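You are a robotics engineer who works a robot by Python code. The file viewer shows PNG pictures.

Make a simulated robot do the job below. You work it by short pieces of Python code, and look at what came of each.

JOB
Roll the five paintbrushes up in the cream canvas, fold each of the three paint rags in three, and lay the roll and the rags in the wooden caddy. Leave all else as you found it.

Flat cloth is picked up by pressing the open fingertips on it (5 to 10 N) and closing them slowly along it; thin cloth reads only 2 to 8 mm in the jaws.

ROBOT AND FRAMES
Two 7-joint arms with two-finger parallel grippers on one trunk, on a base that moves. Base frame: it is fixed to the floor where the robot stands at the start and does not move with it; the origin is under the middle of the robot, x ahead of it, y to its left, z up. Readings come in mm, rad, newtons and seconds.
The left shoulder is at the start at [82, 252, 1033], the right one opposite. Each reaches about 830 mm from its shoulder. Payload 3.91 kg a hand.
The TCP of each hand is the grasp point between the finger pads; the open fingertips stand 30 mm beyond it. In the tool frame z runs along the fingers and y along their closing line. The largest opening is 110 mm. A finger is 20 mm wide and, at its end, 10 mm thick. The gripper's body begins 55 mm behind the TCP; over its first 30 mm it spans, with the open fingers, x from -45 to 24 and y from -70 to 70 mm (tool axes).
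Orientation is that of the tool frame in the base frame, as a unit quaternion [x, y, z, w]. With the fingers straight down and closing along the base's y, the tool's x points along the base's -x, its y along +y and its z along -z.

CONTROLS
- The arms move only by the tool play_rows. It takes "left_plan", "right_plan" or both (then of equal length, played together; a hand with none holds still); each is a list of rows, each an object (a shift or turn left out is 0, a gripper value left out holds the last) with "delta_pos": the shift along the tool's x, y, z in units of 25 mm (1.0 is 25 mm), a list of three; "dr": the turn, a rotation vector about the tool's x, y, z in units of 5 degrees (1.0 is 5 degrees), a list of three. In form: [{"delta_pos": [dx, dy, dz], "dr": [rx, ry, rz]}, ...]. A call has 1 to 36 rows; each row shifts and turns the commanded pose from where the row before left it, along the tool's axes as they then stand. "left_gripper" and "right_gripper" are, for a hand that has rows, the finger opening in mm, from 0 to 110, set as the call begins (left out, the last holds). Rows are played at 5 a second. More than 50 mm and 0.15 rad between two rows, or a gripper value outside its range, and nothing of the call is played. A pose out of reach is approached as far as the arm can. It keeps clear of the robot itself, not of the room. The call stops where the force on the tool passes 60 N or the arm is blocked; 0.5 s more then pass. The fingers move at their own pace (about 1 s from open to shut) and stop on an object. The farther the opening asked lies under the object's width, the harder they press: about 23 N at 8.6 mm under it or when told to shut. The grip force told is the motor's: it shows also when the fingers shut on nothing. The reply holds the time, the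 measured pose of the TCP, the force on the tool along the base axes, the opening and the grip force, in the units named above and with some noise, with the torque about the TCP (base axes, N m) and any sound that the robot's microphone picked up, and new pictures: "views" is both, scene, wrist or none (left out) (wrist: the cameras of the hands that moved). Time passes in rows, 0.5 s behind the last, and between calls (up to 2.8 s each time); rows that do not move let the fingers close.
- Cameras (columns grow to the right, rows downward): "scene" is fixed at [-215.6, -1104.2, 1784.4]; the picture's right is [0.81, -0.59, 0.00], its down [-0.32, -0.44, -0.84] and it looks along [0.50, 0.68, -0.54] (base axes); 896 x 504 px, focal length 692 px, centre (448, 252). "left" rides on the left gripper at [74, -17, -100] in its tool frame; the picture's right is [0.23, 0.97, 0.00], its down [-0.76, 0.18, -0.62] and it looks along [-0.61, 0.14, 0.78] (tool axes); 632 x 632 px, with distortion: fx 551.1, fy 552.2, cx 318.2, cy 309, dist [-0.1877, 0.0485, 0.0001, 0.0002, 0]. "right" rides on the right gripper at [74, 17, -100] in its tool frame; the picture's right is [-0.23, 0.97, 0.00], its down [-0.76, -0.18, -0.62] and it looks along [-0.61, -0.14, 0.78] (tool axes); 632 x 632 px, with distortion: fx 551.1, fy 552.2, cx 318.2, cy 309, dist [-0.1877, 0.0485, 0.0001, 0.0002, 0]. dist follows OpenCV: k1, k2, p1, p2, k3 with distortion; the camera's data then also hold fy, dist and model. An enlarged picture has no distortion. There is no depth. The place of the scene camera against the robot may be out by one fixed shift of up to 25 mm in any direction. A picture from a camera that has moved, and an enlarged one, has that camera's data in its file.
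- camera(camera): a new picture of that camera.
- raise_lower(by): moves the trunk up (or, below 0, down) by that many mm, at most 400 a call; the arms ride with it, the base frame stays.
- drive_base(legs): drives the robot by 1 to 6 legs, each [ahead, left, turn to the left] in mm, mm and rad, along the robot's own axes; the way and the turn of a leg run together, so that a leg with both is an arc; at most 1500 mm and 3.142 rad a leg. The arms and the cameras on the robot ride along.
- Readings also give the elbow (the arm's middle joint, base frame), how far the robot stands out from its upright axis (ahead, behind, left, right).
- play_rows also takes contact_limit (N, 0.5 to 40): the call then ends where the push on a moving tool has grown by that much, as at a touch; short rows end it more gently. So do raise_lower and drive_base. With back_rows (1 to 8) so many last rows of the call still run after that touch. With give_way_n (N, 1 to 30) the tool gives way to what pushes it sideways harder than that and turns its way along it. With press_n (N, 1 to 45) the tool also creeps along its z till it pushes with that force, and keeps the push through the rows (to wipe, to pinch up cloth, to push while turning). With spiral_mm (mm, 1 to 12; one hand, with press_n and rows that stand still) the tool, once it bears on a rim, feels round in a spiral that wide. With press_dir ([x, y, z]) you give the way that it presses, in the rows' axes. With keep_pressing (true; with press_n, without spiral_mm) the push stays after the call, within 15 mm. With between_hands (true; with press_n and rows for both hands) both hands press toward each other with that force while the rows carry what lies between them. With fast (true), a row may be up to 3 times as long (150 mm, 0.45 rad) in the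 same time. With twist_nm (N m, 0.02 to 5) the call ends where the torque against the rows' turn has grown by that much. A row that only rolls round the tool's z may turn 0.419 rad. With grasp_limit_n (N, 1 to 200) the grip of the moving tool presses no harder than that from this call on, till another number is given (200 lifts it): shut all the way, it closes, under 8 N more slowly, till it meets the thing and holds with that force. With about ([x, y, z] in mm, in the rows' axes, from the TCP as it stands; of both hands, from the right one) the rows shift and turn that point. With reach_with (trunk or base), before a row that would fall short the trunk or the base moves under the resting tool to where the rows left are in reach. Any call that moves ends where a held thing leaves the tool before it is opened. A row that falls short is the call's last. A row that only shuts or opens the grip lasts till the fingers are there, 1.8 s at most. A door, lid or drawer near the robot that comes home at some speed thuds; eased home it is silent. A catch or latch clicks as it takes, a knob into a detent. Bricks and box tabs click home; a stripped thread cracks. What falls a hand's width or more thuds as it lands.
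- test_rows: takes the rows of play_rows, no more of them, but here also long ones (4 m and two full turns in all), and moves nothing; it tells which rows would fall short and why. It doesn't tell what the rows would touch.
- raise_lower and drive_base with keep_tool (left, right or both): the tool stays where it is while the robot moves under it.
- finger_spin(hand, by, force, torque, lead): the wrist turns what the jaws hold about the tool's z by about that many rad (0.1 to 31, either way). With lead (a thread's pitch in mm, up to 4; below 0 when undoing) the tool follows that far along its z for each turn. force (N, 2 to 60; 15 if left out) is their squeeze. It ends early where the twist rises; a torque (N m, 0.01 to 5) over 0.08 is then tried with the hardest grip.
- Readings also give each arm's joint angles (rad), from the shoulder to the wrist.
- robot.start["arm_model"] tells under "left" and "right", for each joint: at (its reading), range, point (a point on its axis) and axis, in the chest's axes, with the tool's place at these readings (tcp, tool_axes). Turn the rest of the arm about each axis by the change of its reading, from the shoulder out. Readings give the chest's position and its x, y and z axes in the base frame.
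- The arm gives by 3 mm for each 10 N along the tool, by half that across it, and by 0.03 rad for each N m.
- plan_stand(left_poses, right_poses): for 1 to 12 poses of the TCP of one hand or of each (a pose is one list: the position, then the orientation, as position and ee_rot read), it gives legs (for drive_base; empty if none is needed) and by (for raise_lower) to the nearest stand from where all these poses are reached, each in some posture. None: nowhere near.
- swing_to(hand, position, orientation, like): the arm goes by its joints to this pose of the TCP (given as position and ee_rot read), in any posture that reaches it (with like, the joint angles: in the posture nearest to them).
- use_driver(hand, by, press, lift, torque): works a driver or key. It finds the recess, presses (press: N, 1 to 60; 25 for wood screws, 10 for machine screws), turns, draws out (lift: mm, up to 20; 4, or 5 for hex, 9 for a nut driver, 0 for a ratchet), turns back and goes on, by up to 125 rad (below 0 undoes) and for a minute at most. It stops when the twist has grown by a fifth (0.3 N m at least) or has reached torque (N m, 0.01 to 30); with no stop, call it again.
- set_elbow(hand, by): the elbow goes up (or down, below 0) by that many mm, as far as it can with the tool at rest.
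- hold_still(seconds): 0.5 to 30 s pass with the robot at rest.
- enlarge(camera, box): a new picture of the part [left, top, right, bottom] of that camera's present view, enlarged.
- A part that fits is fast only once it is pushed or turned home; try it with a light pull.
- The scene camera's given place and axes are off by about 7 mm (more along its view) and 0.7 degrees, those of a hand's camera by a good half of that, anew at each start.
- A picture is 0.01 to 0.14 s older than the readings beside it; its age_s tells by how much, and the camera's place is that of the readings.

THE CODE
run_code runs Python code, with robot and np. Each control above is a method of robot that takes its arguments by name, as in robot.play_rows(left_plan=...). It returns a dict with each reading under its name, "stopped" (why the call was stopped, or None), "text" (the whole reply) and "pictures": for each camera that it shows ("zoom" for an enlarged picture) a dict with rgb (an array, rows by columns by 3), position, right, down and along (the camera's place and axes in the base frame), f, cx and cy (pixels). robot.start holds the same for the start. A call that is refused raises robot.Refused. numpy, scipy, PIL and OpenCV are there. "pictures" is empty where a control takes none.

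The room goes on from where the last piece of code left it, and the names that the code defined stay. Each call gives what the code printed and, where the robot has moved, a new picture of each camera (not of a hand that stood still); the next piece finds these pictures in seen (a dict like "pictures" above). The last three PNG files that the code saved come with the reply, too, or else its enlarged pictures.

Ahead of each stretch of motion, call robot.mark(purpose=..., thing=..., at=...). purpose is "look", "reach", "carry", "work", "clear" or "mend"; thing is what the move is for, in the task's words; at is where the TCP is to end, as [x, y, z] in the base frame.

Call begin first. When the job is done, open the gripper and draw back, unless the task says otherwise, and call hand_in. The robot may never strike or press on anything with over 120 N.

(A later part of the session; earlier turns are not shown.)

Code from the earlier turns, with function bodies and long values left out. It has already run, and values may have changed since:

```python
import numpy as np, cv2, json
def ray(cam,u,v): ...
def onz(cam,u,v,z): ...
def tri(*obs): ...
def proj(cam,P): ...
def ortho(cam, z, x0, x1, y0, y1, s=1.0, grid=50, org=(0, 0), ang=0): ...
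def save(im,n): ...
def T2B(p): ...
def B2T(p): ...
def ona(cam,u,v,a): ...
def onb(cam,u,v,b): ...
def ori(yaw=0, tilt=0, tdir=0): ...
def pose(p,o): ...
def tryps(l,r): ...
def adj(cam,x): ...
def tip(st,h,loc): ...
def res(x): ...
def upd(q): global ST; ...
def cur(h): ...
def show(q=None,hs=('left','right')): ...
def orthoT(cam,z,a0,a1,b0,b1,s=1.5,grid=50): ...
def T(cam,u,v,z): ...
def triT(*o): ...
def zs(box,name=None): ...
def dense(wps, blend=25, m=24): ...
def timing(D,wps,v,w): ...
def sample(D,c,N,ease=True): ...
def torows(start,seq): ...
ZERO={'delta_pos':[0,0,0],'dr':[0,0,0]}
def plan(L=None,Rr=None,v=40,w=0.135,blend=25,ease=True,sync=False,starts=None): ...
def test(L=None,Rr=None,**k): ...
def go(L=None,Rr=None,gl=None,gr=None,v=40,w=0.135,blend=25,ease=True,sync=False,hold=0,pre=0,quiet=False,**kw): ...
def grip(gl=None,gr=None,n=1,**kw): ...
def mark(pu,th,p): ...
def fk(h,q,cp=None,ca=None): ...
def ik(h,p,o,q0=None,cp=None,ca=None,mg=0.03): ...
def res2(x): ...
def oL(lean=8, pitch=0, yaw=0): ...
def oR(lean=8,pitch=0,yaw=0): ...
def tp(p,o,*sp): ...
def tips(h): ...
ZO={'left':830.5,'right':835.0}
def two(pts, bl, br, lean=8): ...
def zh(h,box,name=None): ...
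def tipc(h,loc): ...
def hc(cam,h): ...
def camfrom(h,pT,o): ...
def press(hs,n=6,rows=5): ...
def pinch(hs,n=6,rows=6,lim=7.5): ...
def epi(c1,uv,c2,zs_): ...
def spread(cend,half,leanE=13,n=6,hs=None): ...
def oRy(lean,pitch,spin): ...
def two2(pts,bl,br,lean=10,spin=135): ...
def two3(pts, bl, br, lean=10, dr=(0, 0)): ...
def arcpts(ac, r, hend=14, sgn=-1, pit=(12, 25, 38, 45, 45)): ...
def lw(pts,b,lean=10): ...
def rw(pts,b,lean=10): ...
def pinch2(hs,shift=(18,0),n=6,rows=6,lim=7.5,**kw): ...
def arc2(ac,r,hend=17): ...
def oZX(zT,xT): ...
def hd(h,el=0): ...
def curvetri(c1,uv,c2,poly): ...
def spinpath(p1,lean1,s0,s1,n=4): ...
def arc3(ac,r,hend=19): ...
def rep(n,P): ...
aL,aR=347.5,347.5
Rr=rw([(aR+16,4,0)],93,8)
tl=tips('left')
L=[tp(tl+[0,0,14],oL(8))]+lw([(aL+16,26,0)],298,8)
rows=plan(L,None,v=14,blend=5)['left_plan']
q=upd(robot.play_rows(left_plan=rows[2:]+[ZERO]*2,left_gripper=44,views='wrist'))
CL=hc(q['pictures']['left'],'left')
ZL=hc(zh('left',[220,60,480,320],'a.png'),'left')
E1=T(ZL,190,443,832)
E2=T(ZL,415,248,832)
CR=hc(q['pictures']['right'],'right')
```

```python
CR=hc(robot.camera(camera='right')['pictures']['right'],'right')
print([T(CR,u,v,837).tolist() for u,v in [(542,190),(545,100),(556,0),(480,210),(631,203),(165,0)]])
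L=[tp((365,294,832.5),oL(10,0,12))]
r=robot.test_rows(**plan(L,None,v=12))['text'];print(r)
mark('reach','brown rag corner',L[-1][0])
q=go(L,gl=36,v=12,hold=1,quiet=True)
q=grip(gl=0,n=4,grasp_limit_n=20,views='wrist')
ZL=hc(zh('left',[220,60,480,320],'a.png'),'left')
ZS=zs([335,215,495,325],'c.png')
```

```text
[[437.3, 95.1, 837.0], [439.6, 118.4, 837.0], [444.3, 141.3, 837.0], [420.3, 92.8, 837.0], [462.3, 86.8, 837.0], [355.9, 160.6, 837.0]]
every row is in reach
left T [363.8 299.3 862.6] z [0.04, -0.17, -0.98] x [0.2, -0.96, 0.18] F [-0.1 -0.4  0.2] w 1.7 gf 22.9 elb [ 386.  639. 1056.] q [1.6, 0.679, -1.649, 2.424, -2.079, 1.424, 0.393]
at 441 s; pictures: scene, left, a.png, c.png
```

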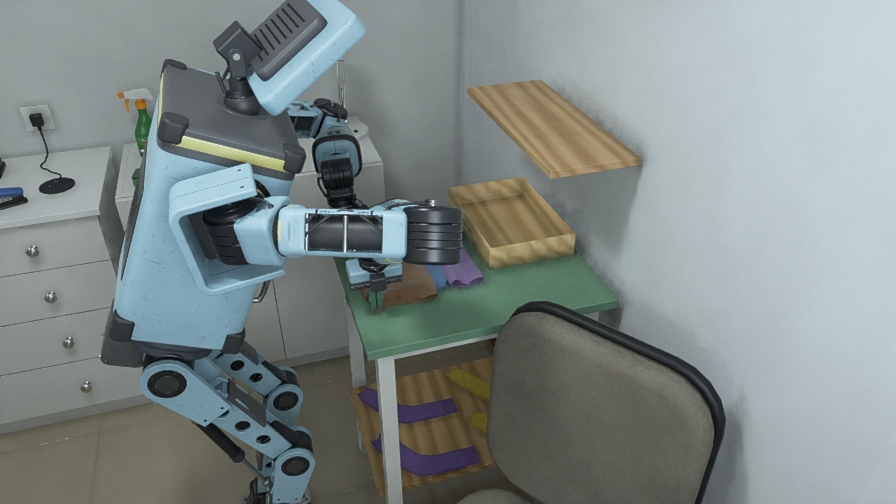

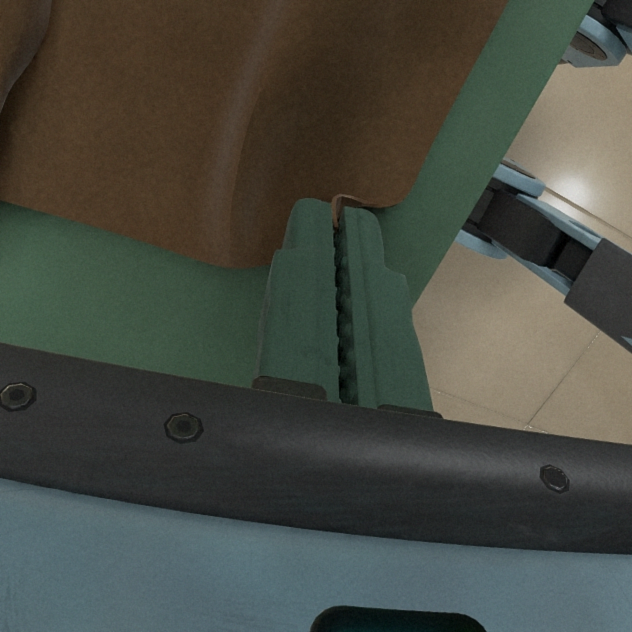

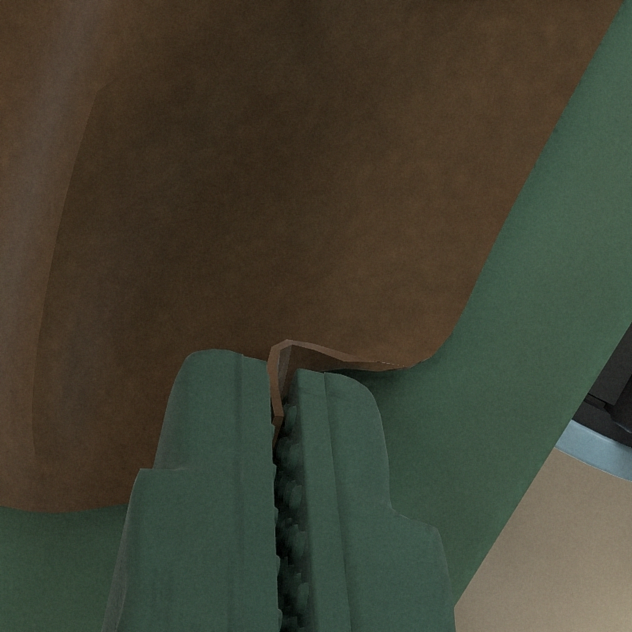

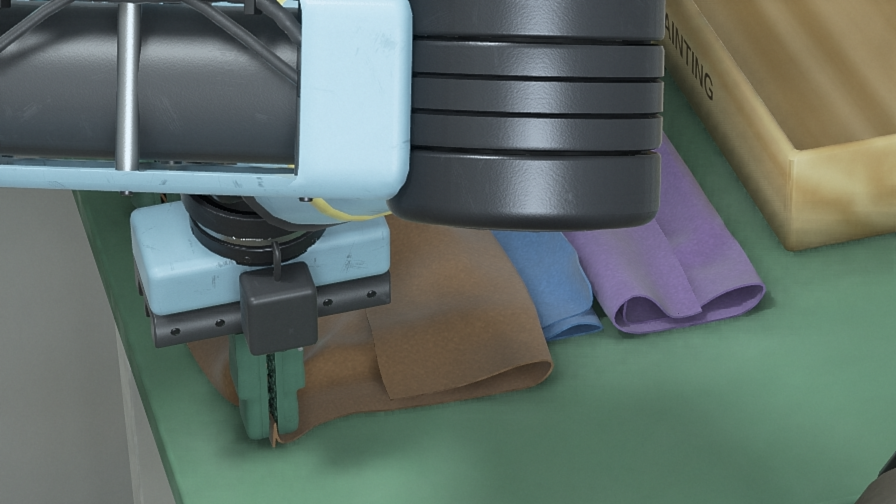

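```python
pl=arc3(440,76,hend=22);pr=arc3(433,62,hend=12)
L=[tp((p_[0],b,ZO['left']+p_[1]),oL(9,p_[2],y)) for p_,b,y in zip(pl,(298,301,303,304,305),(6,0,0,0,0))]
Rr=[tp((p_[0],b,ZO['right']+p_[1]),oR(8,p_[2])) for p_,b in zip(pr,(96,98,99,100,100))]
r=robot.test_rows(**plan(L,Rr,v=14,blend=6,sync=True))['text'];print(r)
if 'every row' in r:
    mark('work','brown rag: fold last third',L[-1][0])
    q=go(L,Rr,sync=True,v=14,blend=6,hold=1,views='wrist')
    CL=hc(q['pictures']['left'],'left');CR=hc(q['pictures']['right'],'right')
    ZS=zs([360,230,490,320],'c.png')
```

```text
every row is in reach
left T [527.4 310.  877.3] z [-0.5, -0.16, -0.85] x [0.08, -0.99, 0.14] F [-0.3 -0.8  0.2] w 1.7 gf 23.0 elb [ 427.  576. 1076.] q [1.684, 0.464, -1.496, 1.438, -1.302, 1.639, -0.56]
right T [509.4  96.3 871. ] z [-0.5, 0.14, -0.86] x [0.07, 0.99, 0.12] F [ 0.1 -0.1  0. ] w 2.7 gf 23.3 elb [ 443. -166. 1153.] q [1.981, 0.438, -1.972, 1.518, -1.007, 1.333, -0.634]
at 445 s; pictures: scene, right, left, c.png
```

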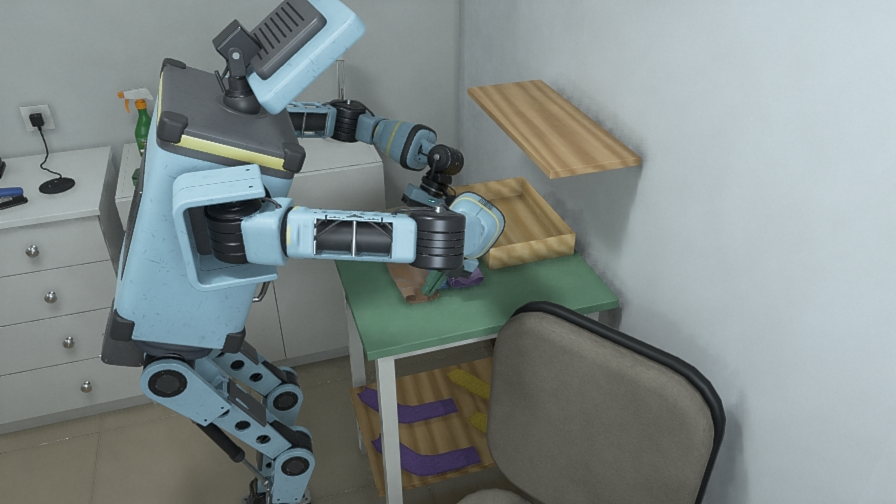

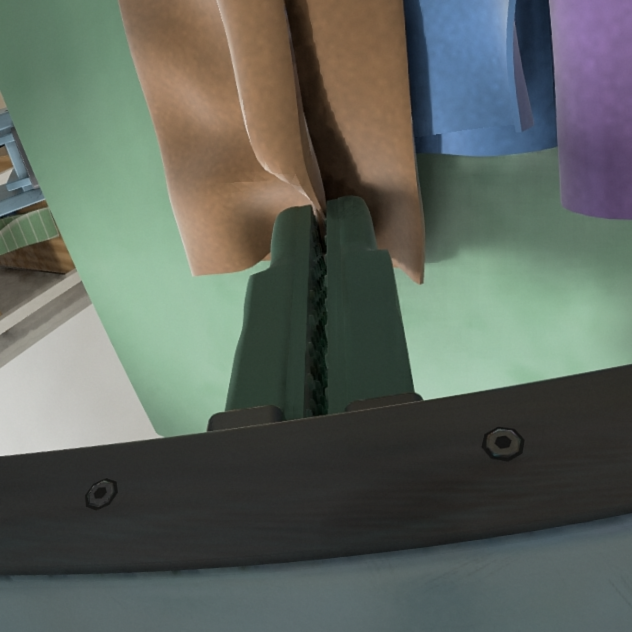

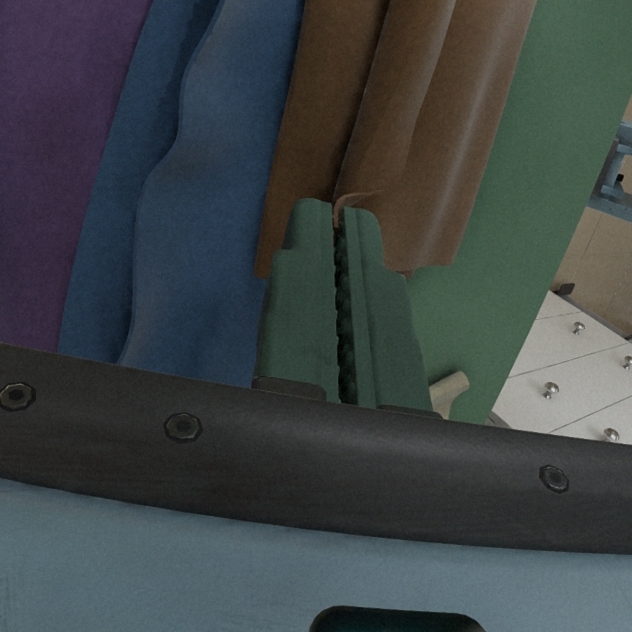

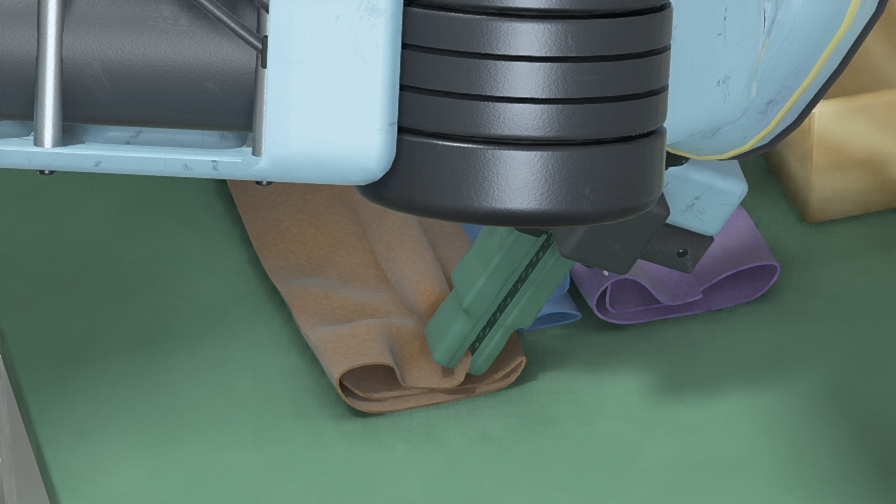

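```python
tl,tr=tips('left'),tips('right')
L=lw([(tl[0]+3,23,-30),(tl[0]+12,23,-22),(tl[0]+22,30,-12),(tl[0]+5,58,-4),(480,55,2)],305,9)
Rr=rw([(tr[0]+3,15,-30),(tr[0]+14,14,-22),(tr[0]+28,22,-12),(tr[0]+10,55,-4),(470,55,2)],100,9)
mark('clear','brown rag',L[-1][0])
q=go(L,Rr,gl=18,gr=18,sync=True,v=14,blend=6,pre=1,hold=1,views='wrist')
CL=hc(q['pictures']['left'],'left');CR=hc(q['pictures']['right'],'right')
ZS=zs([360,230,490,320],'c.png')
```

```text
left T [479.2 309.9 914.9] z [0.04, -0.16, -0.99] x [-0.01, -0.99, 0.16] F [-0.3 -0.2  0. ] w 17.7 gf 0.1 elb [ 402.  639. 1112.] q [1.778, 0.679, -1.553, 2.114, -1.778, 1.396, -0.145]
right T [469.3  94.8 919.3] z [0.03, 0.16, -0.99] x [-0.01, 0.99, 0.16] F [-0.1 -0.1 -0.1] w 17.7 gf 0.0 elb [ 415. -213. 1234.] q [2.264, 0.586, -2.093, 2.154, -1.597, 0.981, -0.052]
at 448 s; pictures: scene, right, left, c.png
```

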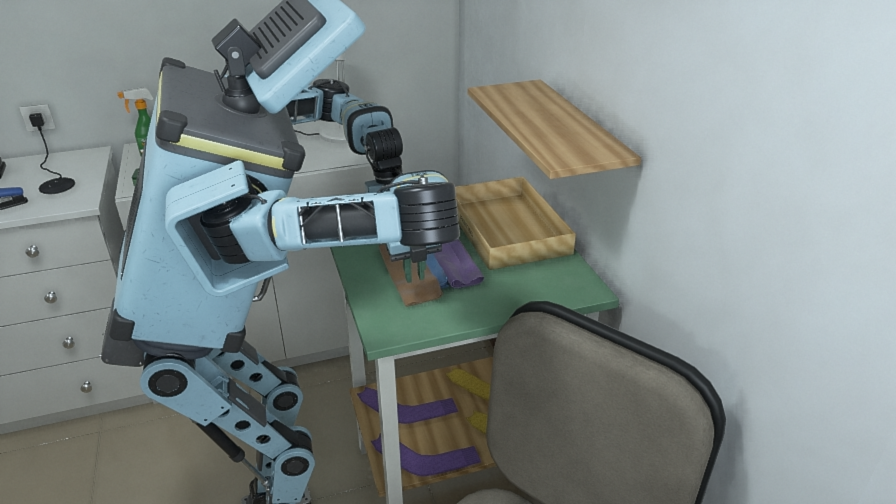

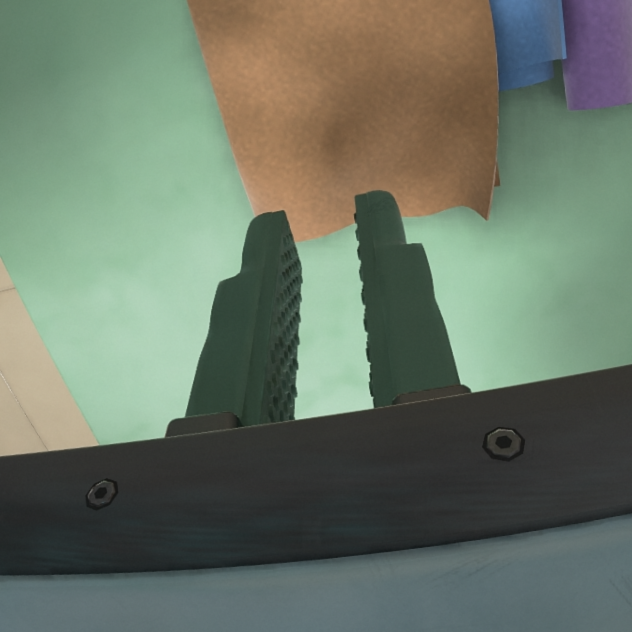

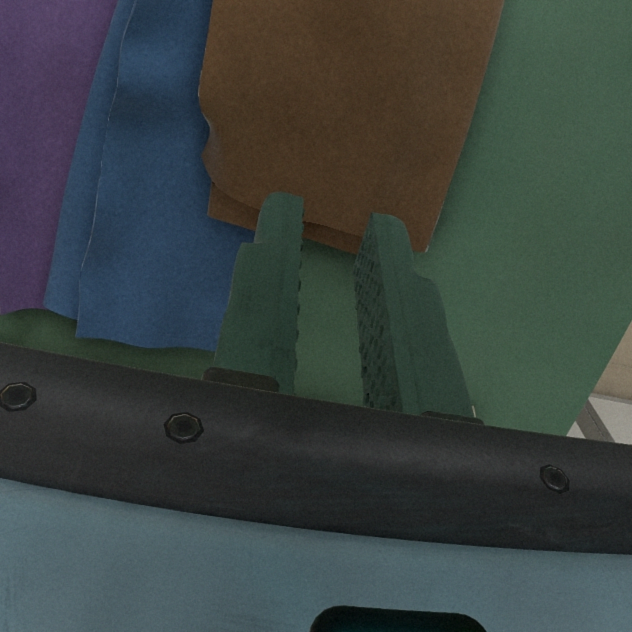

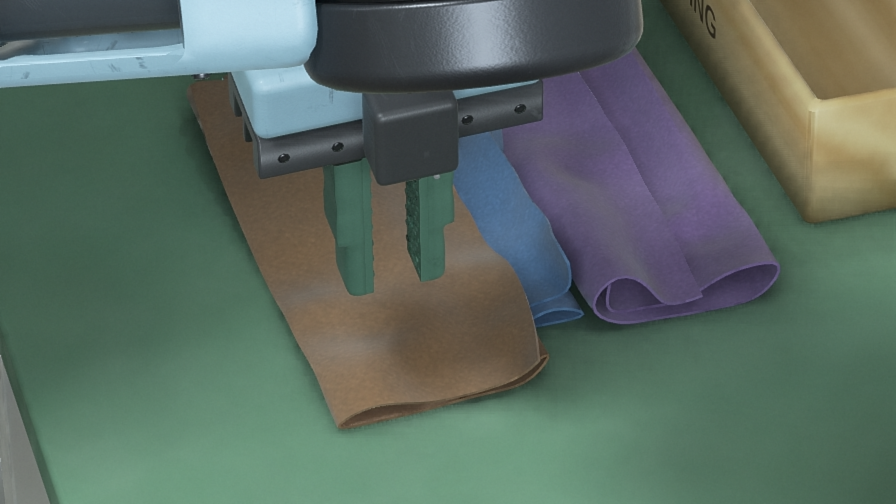

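```python
oP=ori(0,0,0)
L=[(np.array([505,380,945.]),oL(5,0,-45)),tp((522,442,905),oP)]
Rr=[tp((440,45,905),oR(8))]
r=robot.test_rows(**plan(L,Rr,w=0.145))['text'];print(r)
if 'every row' in r:
    mark('reach','canvas roll',[522,443,862])
    q=go(L,Rr,gl=84,gr=44,w=0.145,hold=1,views='wrist')
    CL=hc(q['pictures']['left'],'left')
    ZS=zs([335,190,455,250],'c.png')
    ZC=zs([440,170,585,275],'b.png')
```

```text
every row is in reach
left T [522.1 442.2 935.1] z [-0.0, 0.0, -1.0] x [-1.0, -0.0, 0.0] F [-0.6 -0.5  0.1] w 83.6 gf 0.1 elb [ 354.  700. 1146.] q [1.901, 0.918, -1.592, 2.011, -1.658, 1.515, -2.046]
right T [440.   41.3 934.5] z [-0.0, 0.14, -0.99] x [-0.0, 0.99, 0.14] F [ 0.1 -0.2 -0.1] w 43.5 gf 0.1 elb [ 378. -263. 1241.] q [2.347, 0.77, -2.133, 2.293, -1.553, 1.035, -0.126]
at 451 s; pictures: scene, right, left, c.png, b.png
```

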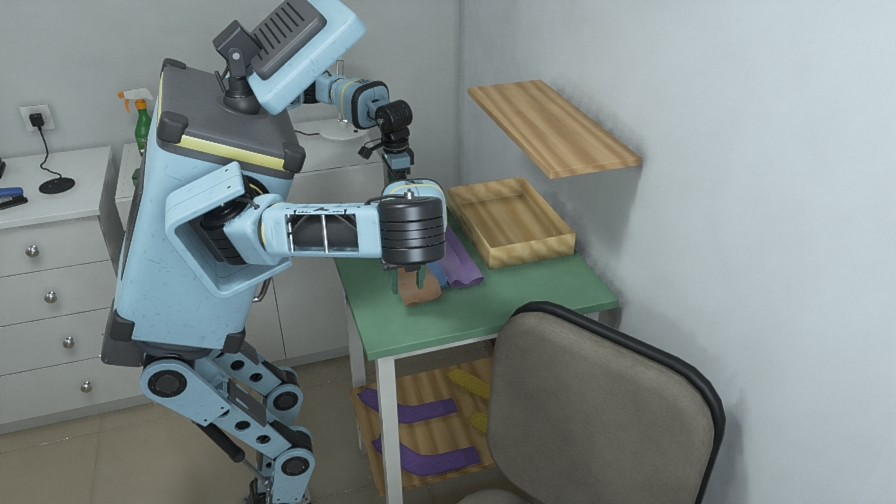

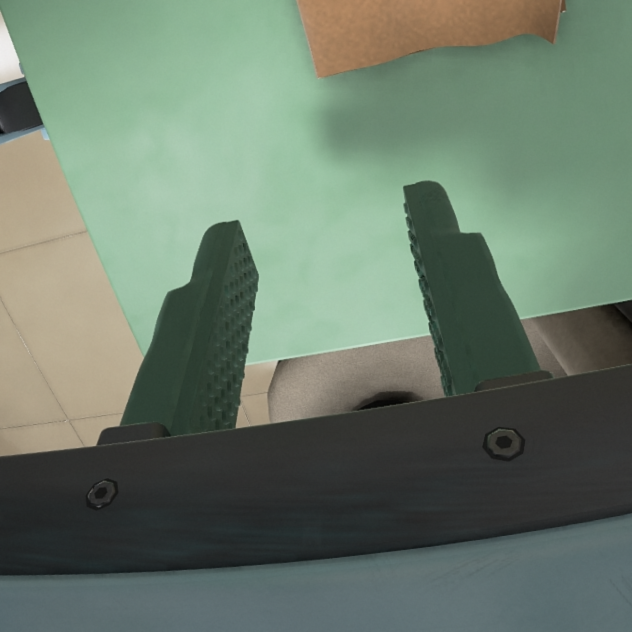

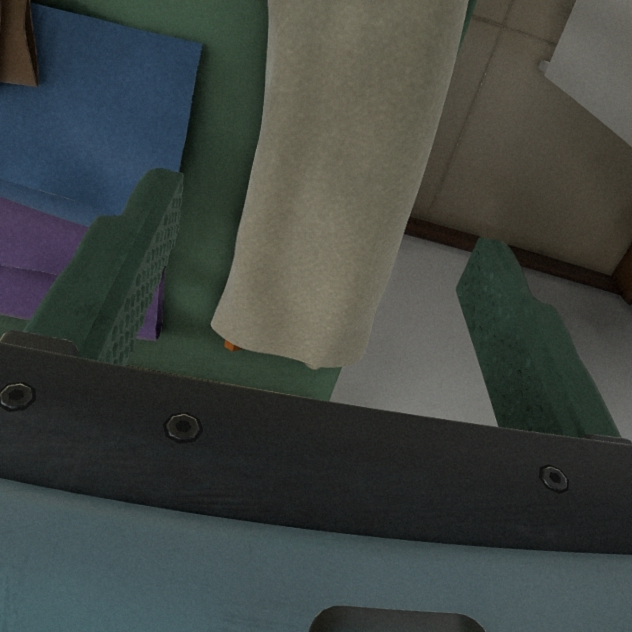

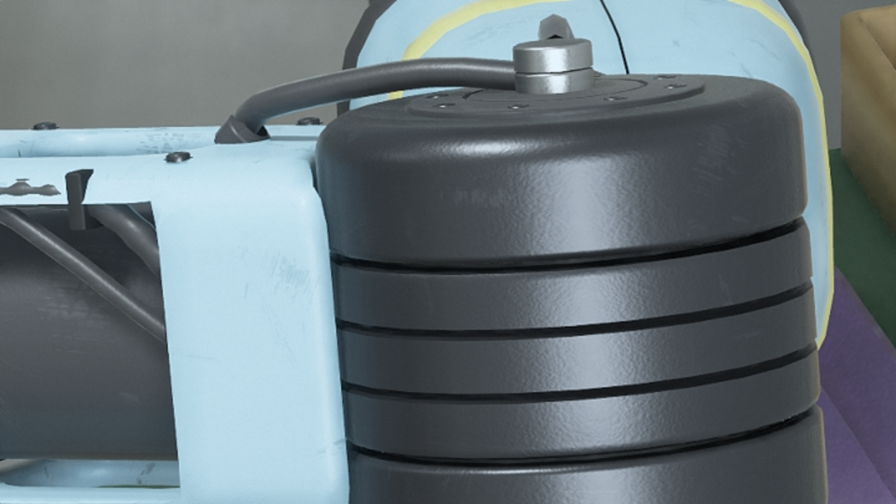

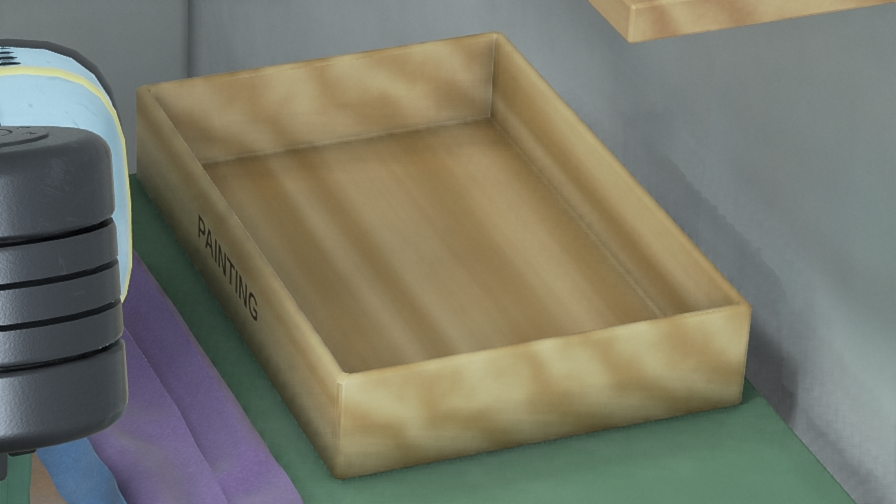

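```python
print('-b side',[T(CL,u,v,842).tolist() for u,v in [(268,0),(263,100),(243,220),(212,322)]])
print('+b side',[T(CL,u,v,842).tolist() for u,v in [(467,0),(440,120),(410,220),(366,355)]])
print('end',[T(CL,u,v,850).tolist() for u,v in [(230,345),(290,358),(340,367)]],T(CL,230,351,843))
print('caddy base',[T(ZC,u,v,833.5).tolist() for u,v in [(338,478),(741,403),(137,180)]])
for z in (886,889,892): print(z,'rim outer',[T(ZC,u,v,z).tolist() for u,v in [(338,381),(751,306),(498,32),(137,88)]])
print('rim inner',[T(ZC,u,v,889).tolist() for u,v in [(347,372),(735,305),(495,37),(148,88)]])
for z in (839,842,845): print(z,'floor',[T(ZC,u,v,z).tolist() for u,v in [(490,117),(205,164),(665,315)]])
```

```text
-b side [[475.2, 411.2, 842.0], [508.6, 415.7, 842.0], [557.8, 416.3, 842.0], [613.2, 409.9, 842.0]]
+b side [[459.4, 473.8, 842.0], [500.9, 478.6, 842.0], [542.7, 480.9, 842.0], [616.8, 483.9, 842.0]]
end [[617.9, 419.9, 850.0], [619.5, 447.9, 850.0], [619.9, 471.6, 850.0]] [628.2 420.2 843. ]
caddy base [[673.3, 161.0, 833.5], [894.7, 162.6, 833.5], [672.3, 476.7, 833.5]]
886 rim outer [[673.7, 168.1, 886.0], [898.4, 171.1, 886.0], [898.4, 492.5, 886.0], [675.7, 488.4, 886.0]]
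889 rim outer [[671.9, 163.7, 889.0], [895.8, 166.8, 889.0], [895.8, 487.1, 889.0], [673.9, 483.0, 889.0]]
892 rim outer [[670.1, 159.4, 892.0], [893.2, 162.4, 892.0], [893.2, 481.6, 892.0], [672.1, 477.5, 892.0]]
rim inner [[679.0, 170.0, 889.0], [888.5, 170.0, 889.0], [891.6, 481.7, 889.0], [679.8, 481.1, 889.0]]
839 floor [[890.2, 477.5, 839.0], [712.1, 473.6, 839.0], [890.9, 244.7, 839.0]]
842 floor [[887.8, 472.4, 842.0], [710.2, 468.5, 842.0], [888.4, 240.3, 842.0]]
845 floor [[885.4, 467.3, 845.0], [708.4, 463.4, 845.0], [886.0, 236.0, 845.0]]
at 451 s; pictures: none, as the robot has not moved
```

```python
oP=ori(2,0,0)
q=go([tp((521,448,860),oP),tp((521,448,831.5),oP,10)],gl=78,v=20,blend=5,hold=1,quiet=True)
q=grip(gl=0,n=7,grasp_limit_n=7.5)
q=grip(gl=0,n=3,grasp_limit_n=12,views='wrist')
```

```text
left T [521.5 447.7 861.6] z [-0.0, 0.0, -1.0] x [-1.0, -0.03, 0.0] F [-0.5 -0.2  0.1] w 53.7 gf 6.2 elb [ 352.  698. 1113.] q [1.765, 0.906, -1.646, 1.955, -1.796, 1.395, -2.035]
left T [521.5 448.  861.4] z [-0.0, 0.01, -1.0] x [-1.0, -0.03, 0.0] F [-0.6 -1.9  0. ] w 51.3 gf 10.8 elb [ 352.  698. 1113.] q [1.765, 0.906, -1.648, 1.955, -1.796, 1.396, -2.035]
at 457 s; pictures: scene, left
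```

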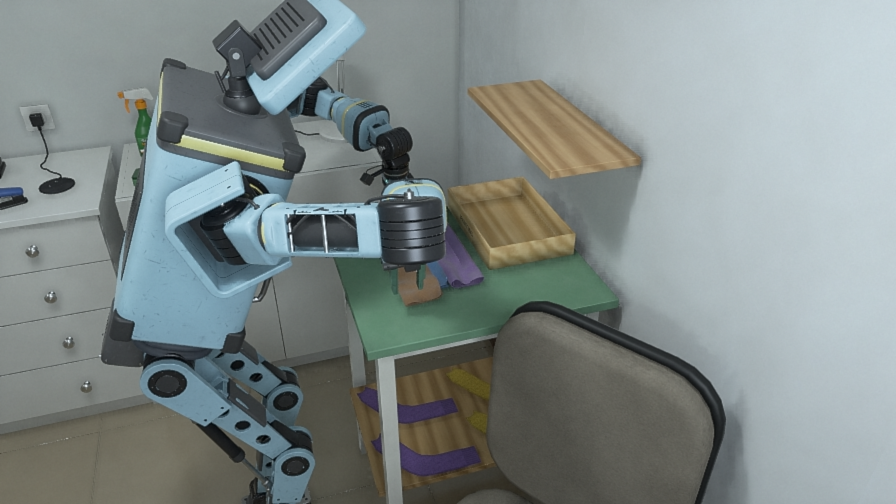

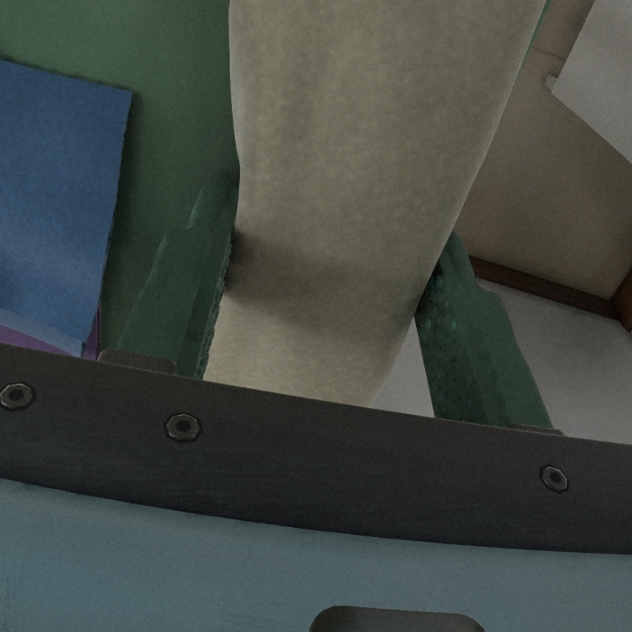

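```python
L=[tp((521,447,870),oP,12),tp((530,432,945),ori(15,0,0)),tp((580,372,965),ori(55,5,0)),tp((635,334,965),oL(0,20,2))]
r=robot.test_rows(**plan(L,None,v=25,w=0.11,blend=30))['text'];print(r)
if 'every row' in r:
    mark('carry','canvas roll',[735,334,875])
    q=go(L,v=25,w=0.11,blend=30,hold=1,views='wrist')
    CL=hc(q['pictures']['left'],'left')
    ZS=zs([380,130,540,260],'c.png')
```

```text
every row is in reach
left T [623.5 333.6 994.4] z [0.35, 0.0, -0.94] x [0.03, -1.0, 0.01] F [-1.5 -0.1 -0.9] w 50.7 gf 11.0 elb [ 425.  611. 1158.] q [1.967, 0.579, -1.513, 1.808, -1.918, 1.501, -0.307]
at 465 s; pictures: scene, left, c.png
```

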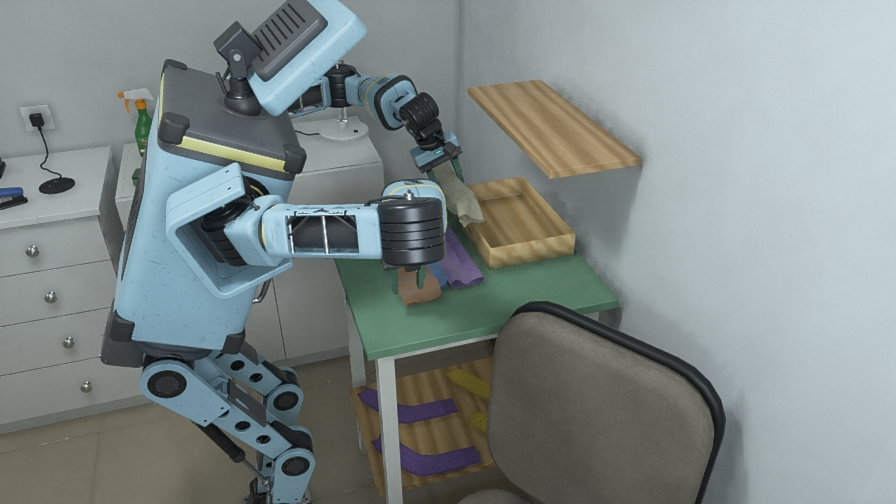

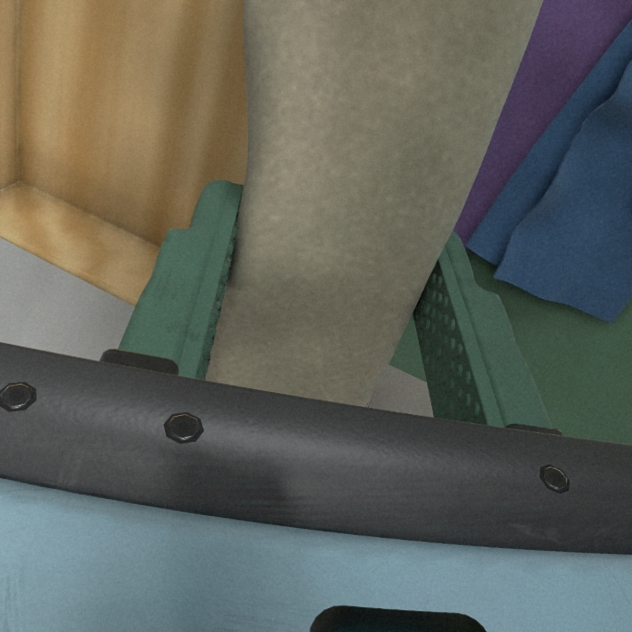

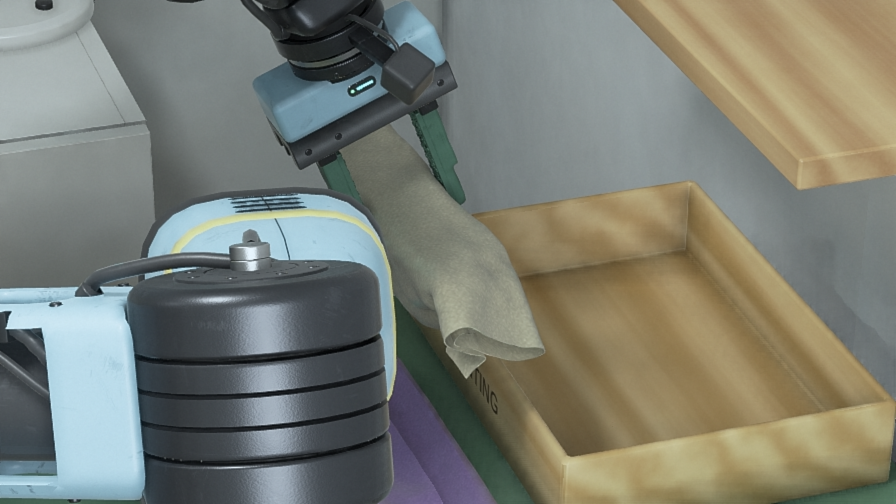

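```python
Z=zs([445,190,500,235],'c.png')
print([onb(ZS,u,v,196).round().tolist() for u,v in [(444,342),(462,328),(544,352),(467,378),(447,352)]])
print([T(CL,u,v,z).round().tolist() for u,v,z in [(245,0,985),(247,150,985),(542,0,968),(480,180,968)]],tips('left'))
```

```text
[[606.0, 196.0, 966.0], [617.0, 196.0, 974.0], [670.0, 196.0, 948.0], [621.0, 196.0, 939.0], [608.0, 196.0, 959.0]]
[[662.0, 280.0, 985.0], [654.0, 312.0, 985.0], [607.0, 263.0, 968.0], [603.0, 303.0, 968.0]] [633.92 333.77 966.28]
at 468 s; pictures: c.png
```

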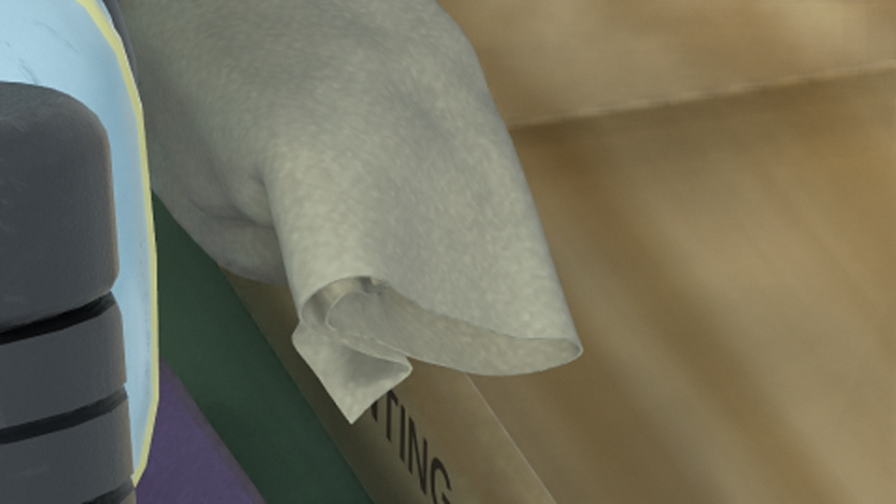

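```python
bb=340
L=[tp((720,bb,952),oL(0,32,1)),tp((788,bb,905),oL(0,35,1)),tp((783,bb,876),oL(0,34,1),14),tp((760,bb,859),oL(0,25,1),10),tp((742,bb,848),oL(0,11,1),10),tp((738,bb,843),oL(0,3,1),8)]
r=robot.test_rows(**plan(L,None,v=22,w=0.1,blend=15))['text'];print(r)
if 'every row' in r:
    q=go(L[:2],v=22,w=0.1,blend=25,views='wrist')
    Z=zs([440,150,585,275],'b.png')
```

```text
every row is in reach
left T [770.9 340.5 929. ] z [0.57, 0.02, -0.82] x [0.02, -1.0, -0.0] F [-0.4  0.4 -0.8] w 50.7 gf 10.5 elb [ 445.  555. 1117.] q [1.847, 0.396, -1.573, 1.274, -2.201, 1.133, -0.525]
at 474 s; pictures: scene, left, b.png
```

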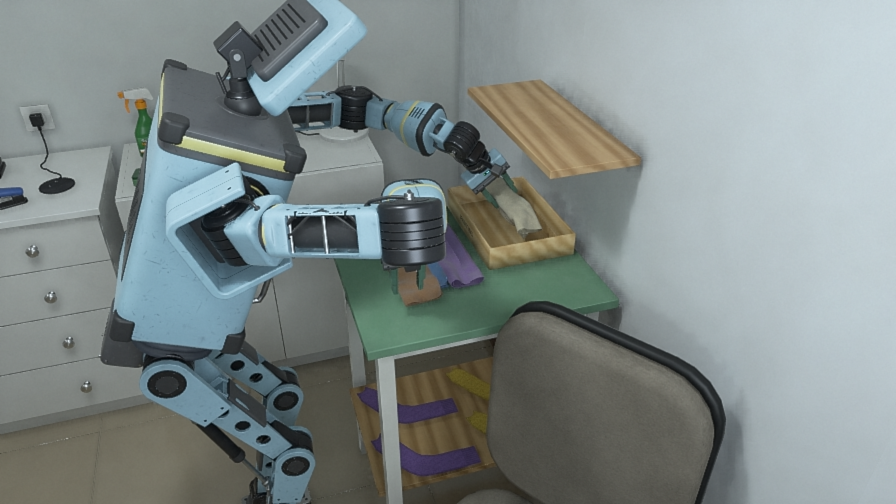

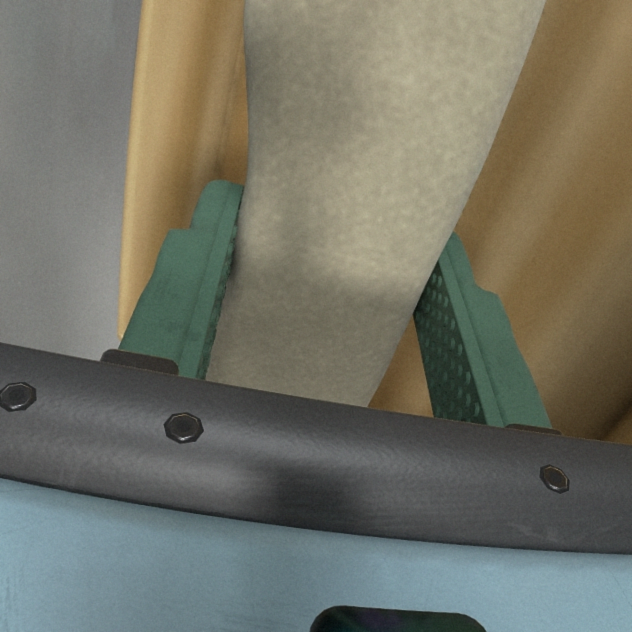

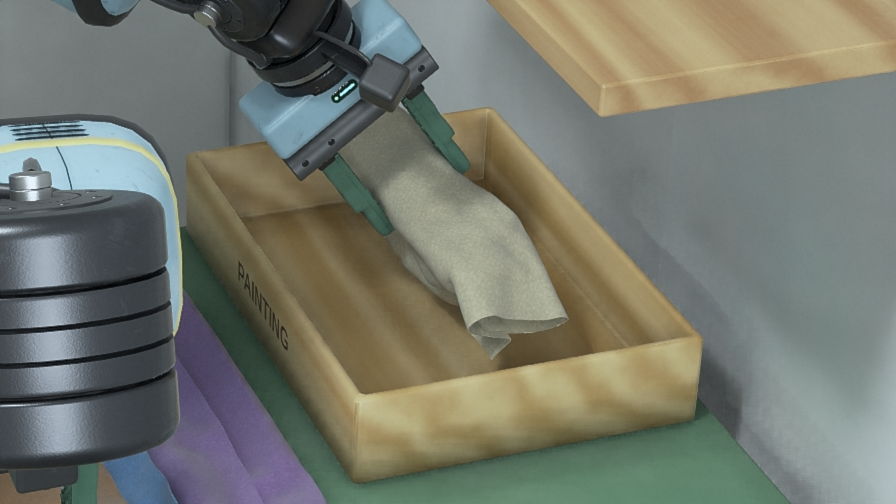

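```python
q=go(L[2:],v=14,w=0.1,blend=12,contact_limit=6,hold=1,views='wrist')
print(tips('left'))
Z=zs([440,150,585,275],'b.png')
```

```text
left T [736.4 339.9 873. ] z [0.05, 0.0, -1.0] x [0.02, -1.0, 0.0] F [ 0.9 -0.3 -0.1] w 50.7 gf 9.8 elb [ 457.  486. 1104.] q [1.808, 0.187, -1.525, 0.782, -1.738, 1.407, -0.953]
[738.04 339.94 843.04]
at 481 s; pictures: scene, left, b.png
```

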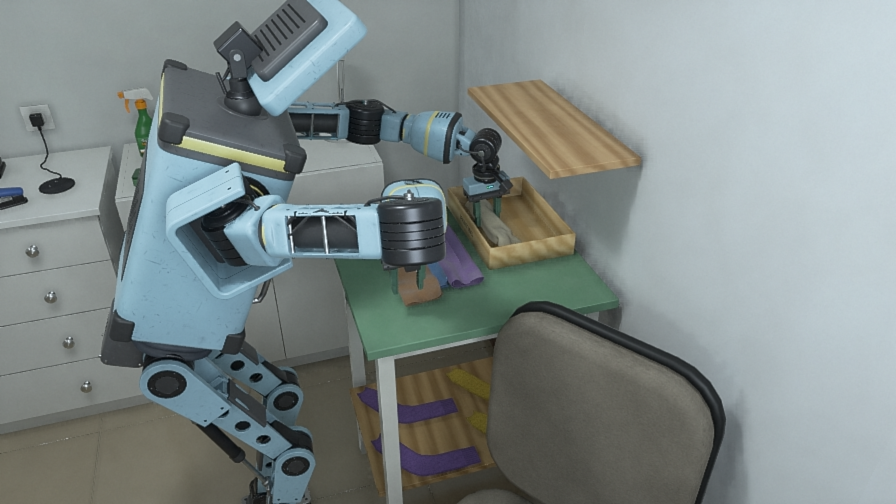

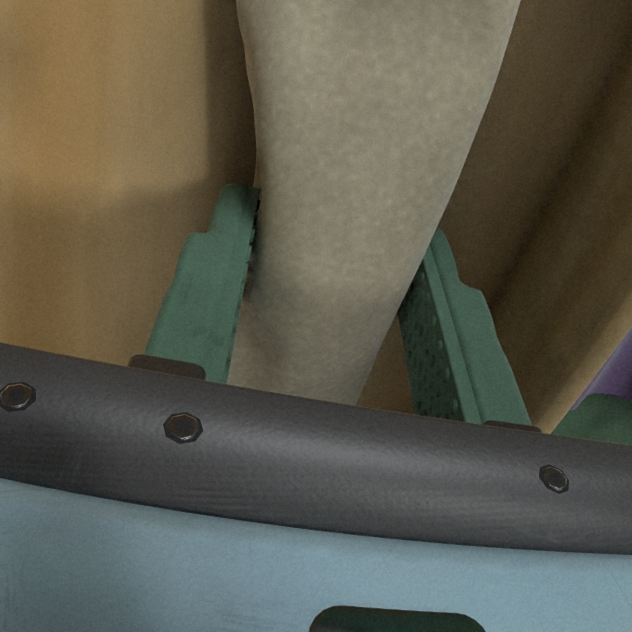

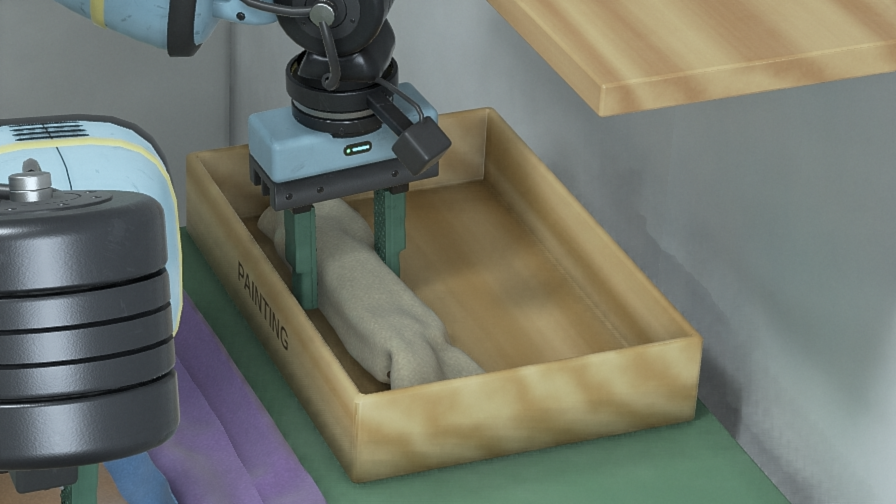

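```python
Z=zs([480,220,530,252],'a.png')
q=robot.hold_still(seconds=0.5);upd(q);show(q,['left'])
Z2=zs([460,185,520,225],'b.png')
```

```text
left T [736.4 339.9 873.2] z [0.05, 0.0, -1.0] x [0.01, -1.0, 0.0] F [-0.1 -0.3  0.4] w 38.4 gf 10.5 elb [ 457.  486. 1104.] q [1.808, 0.187, -1.525, 0.784, -1.738, 1.407, -0.955]
at 486 s; pictures: scene, a.png, b.png
```

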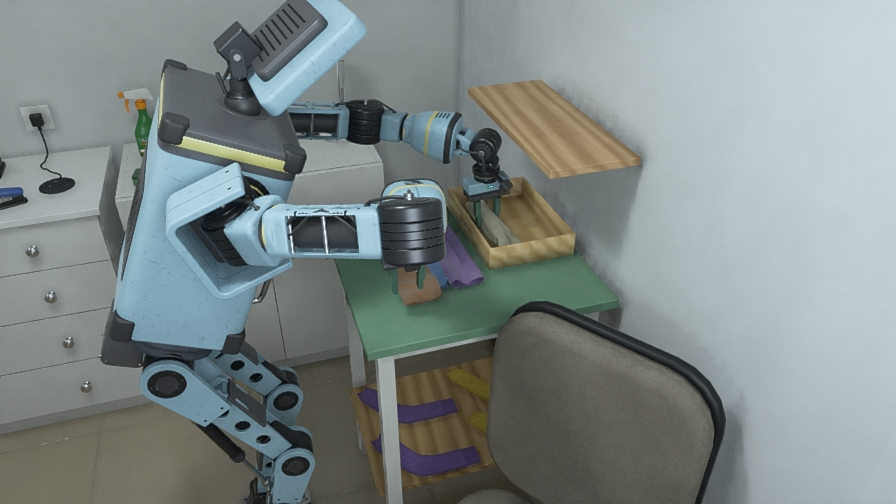

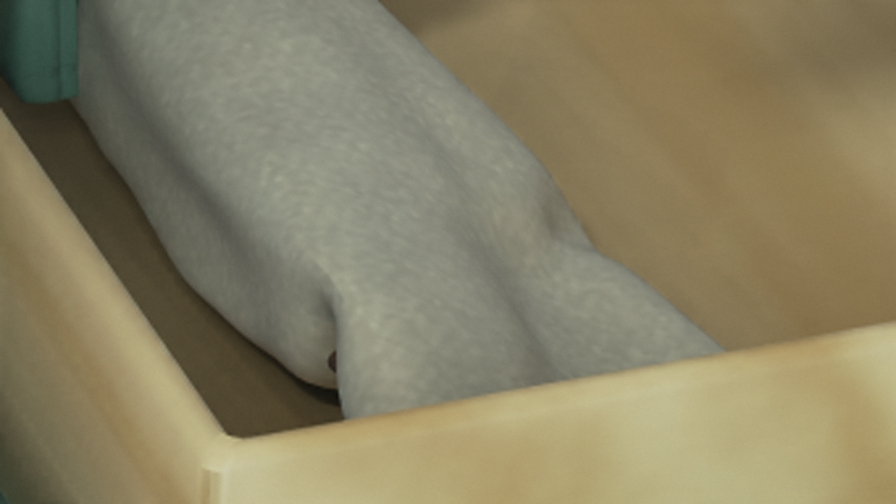

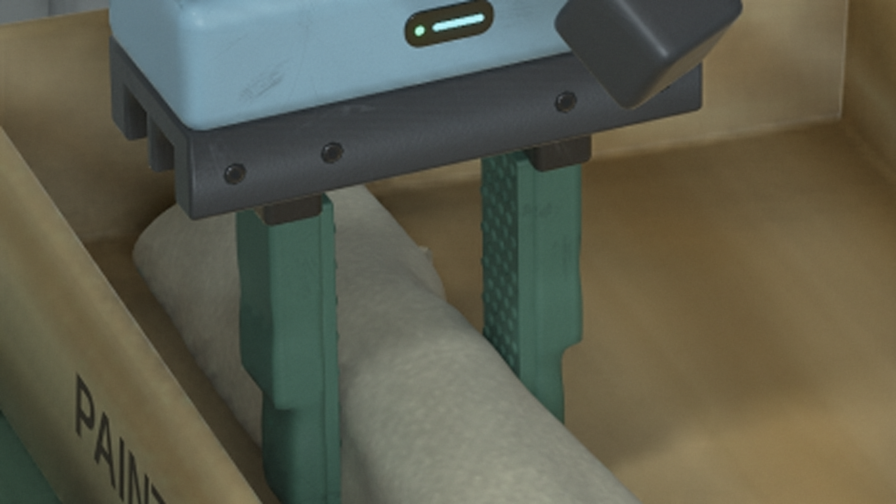

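```python
t=tips('left')
mark('clear','canvas roll',[660,340,960])
q=go([tp(t+[0,0,-2.5],oL(0,3,1))],v=5,quiet=True,contact_limit=4)
q=grip(gl=62,n=2)
q=go([tp((736,340,890),oL(0,8,1)),tp((715,338,935),oL(0,18,0))],v=18,blend=15,hold=1,views='wrist')
CL=hc(q['pictures']['left'],'left')
Z=zs([440,170,585,275],'b.png')
Za=zs([480,220,530,252],'a.png')
```

```text
STOPPED: stopped in row 1 (left hand): the force on the tool changed by as much as was asked; the commanded pose now lies on the row's line, as far along as the tool got
left T [736.3 340.1 872.8] z [0.05, 0.0, -1.0] x [0.01, -1.0, 0.0] F [ 0.9 -0.   1.3] w 38.4 gf 10.5 elb [ 457.  486. 1103.] q [1.808, 0.187, -1.525, 0.782, -1.738, 1.407, -0.955]
left T [736.5 340.3 872.7] z [0.05, 0.0, -1.0] x [0.02, -1.0, 0.0] F [-0.   0.1  0.1] w 62.6 gf 0.1 elb [ 457.  486. 1103.] q [1.806, 0.187, -1.525, 0.782, -1.738, 1.407, -0.955]
left T [705.7 338.2 963.1] z [0.31, -0.0, -0.95] x [-0.0, -1.0, 0.0] F [0.  0.2 0. ] w 62.6 gf 0.1 elb [ 444.  570. 1144.] q [1.927, 0.445, -1.527, 1.395, -1.89, 1.395, -0.6]
at 490 s; pictures: scene, left, b.png, a.png
```

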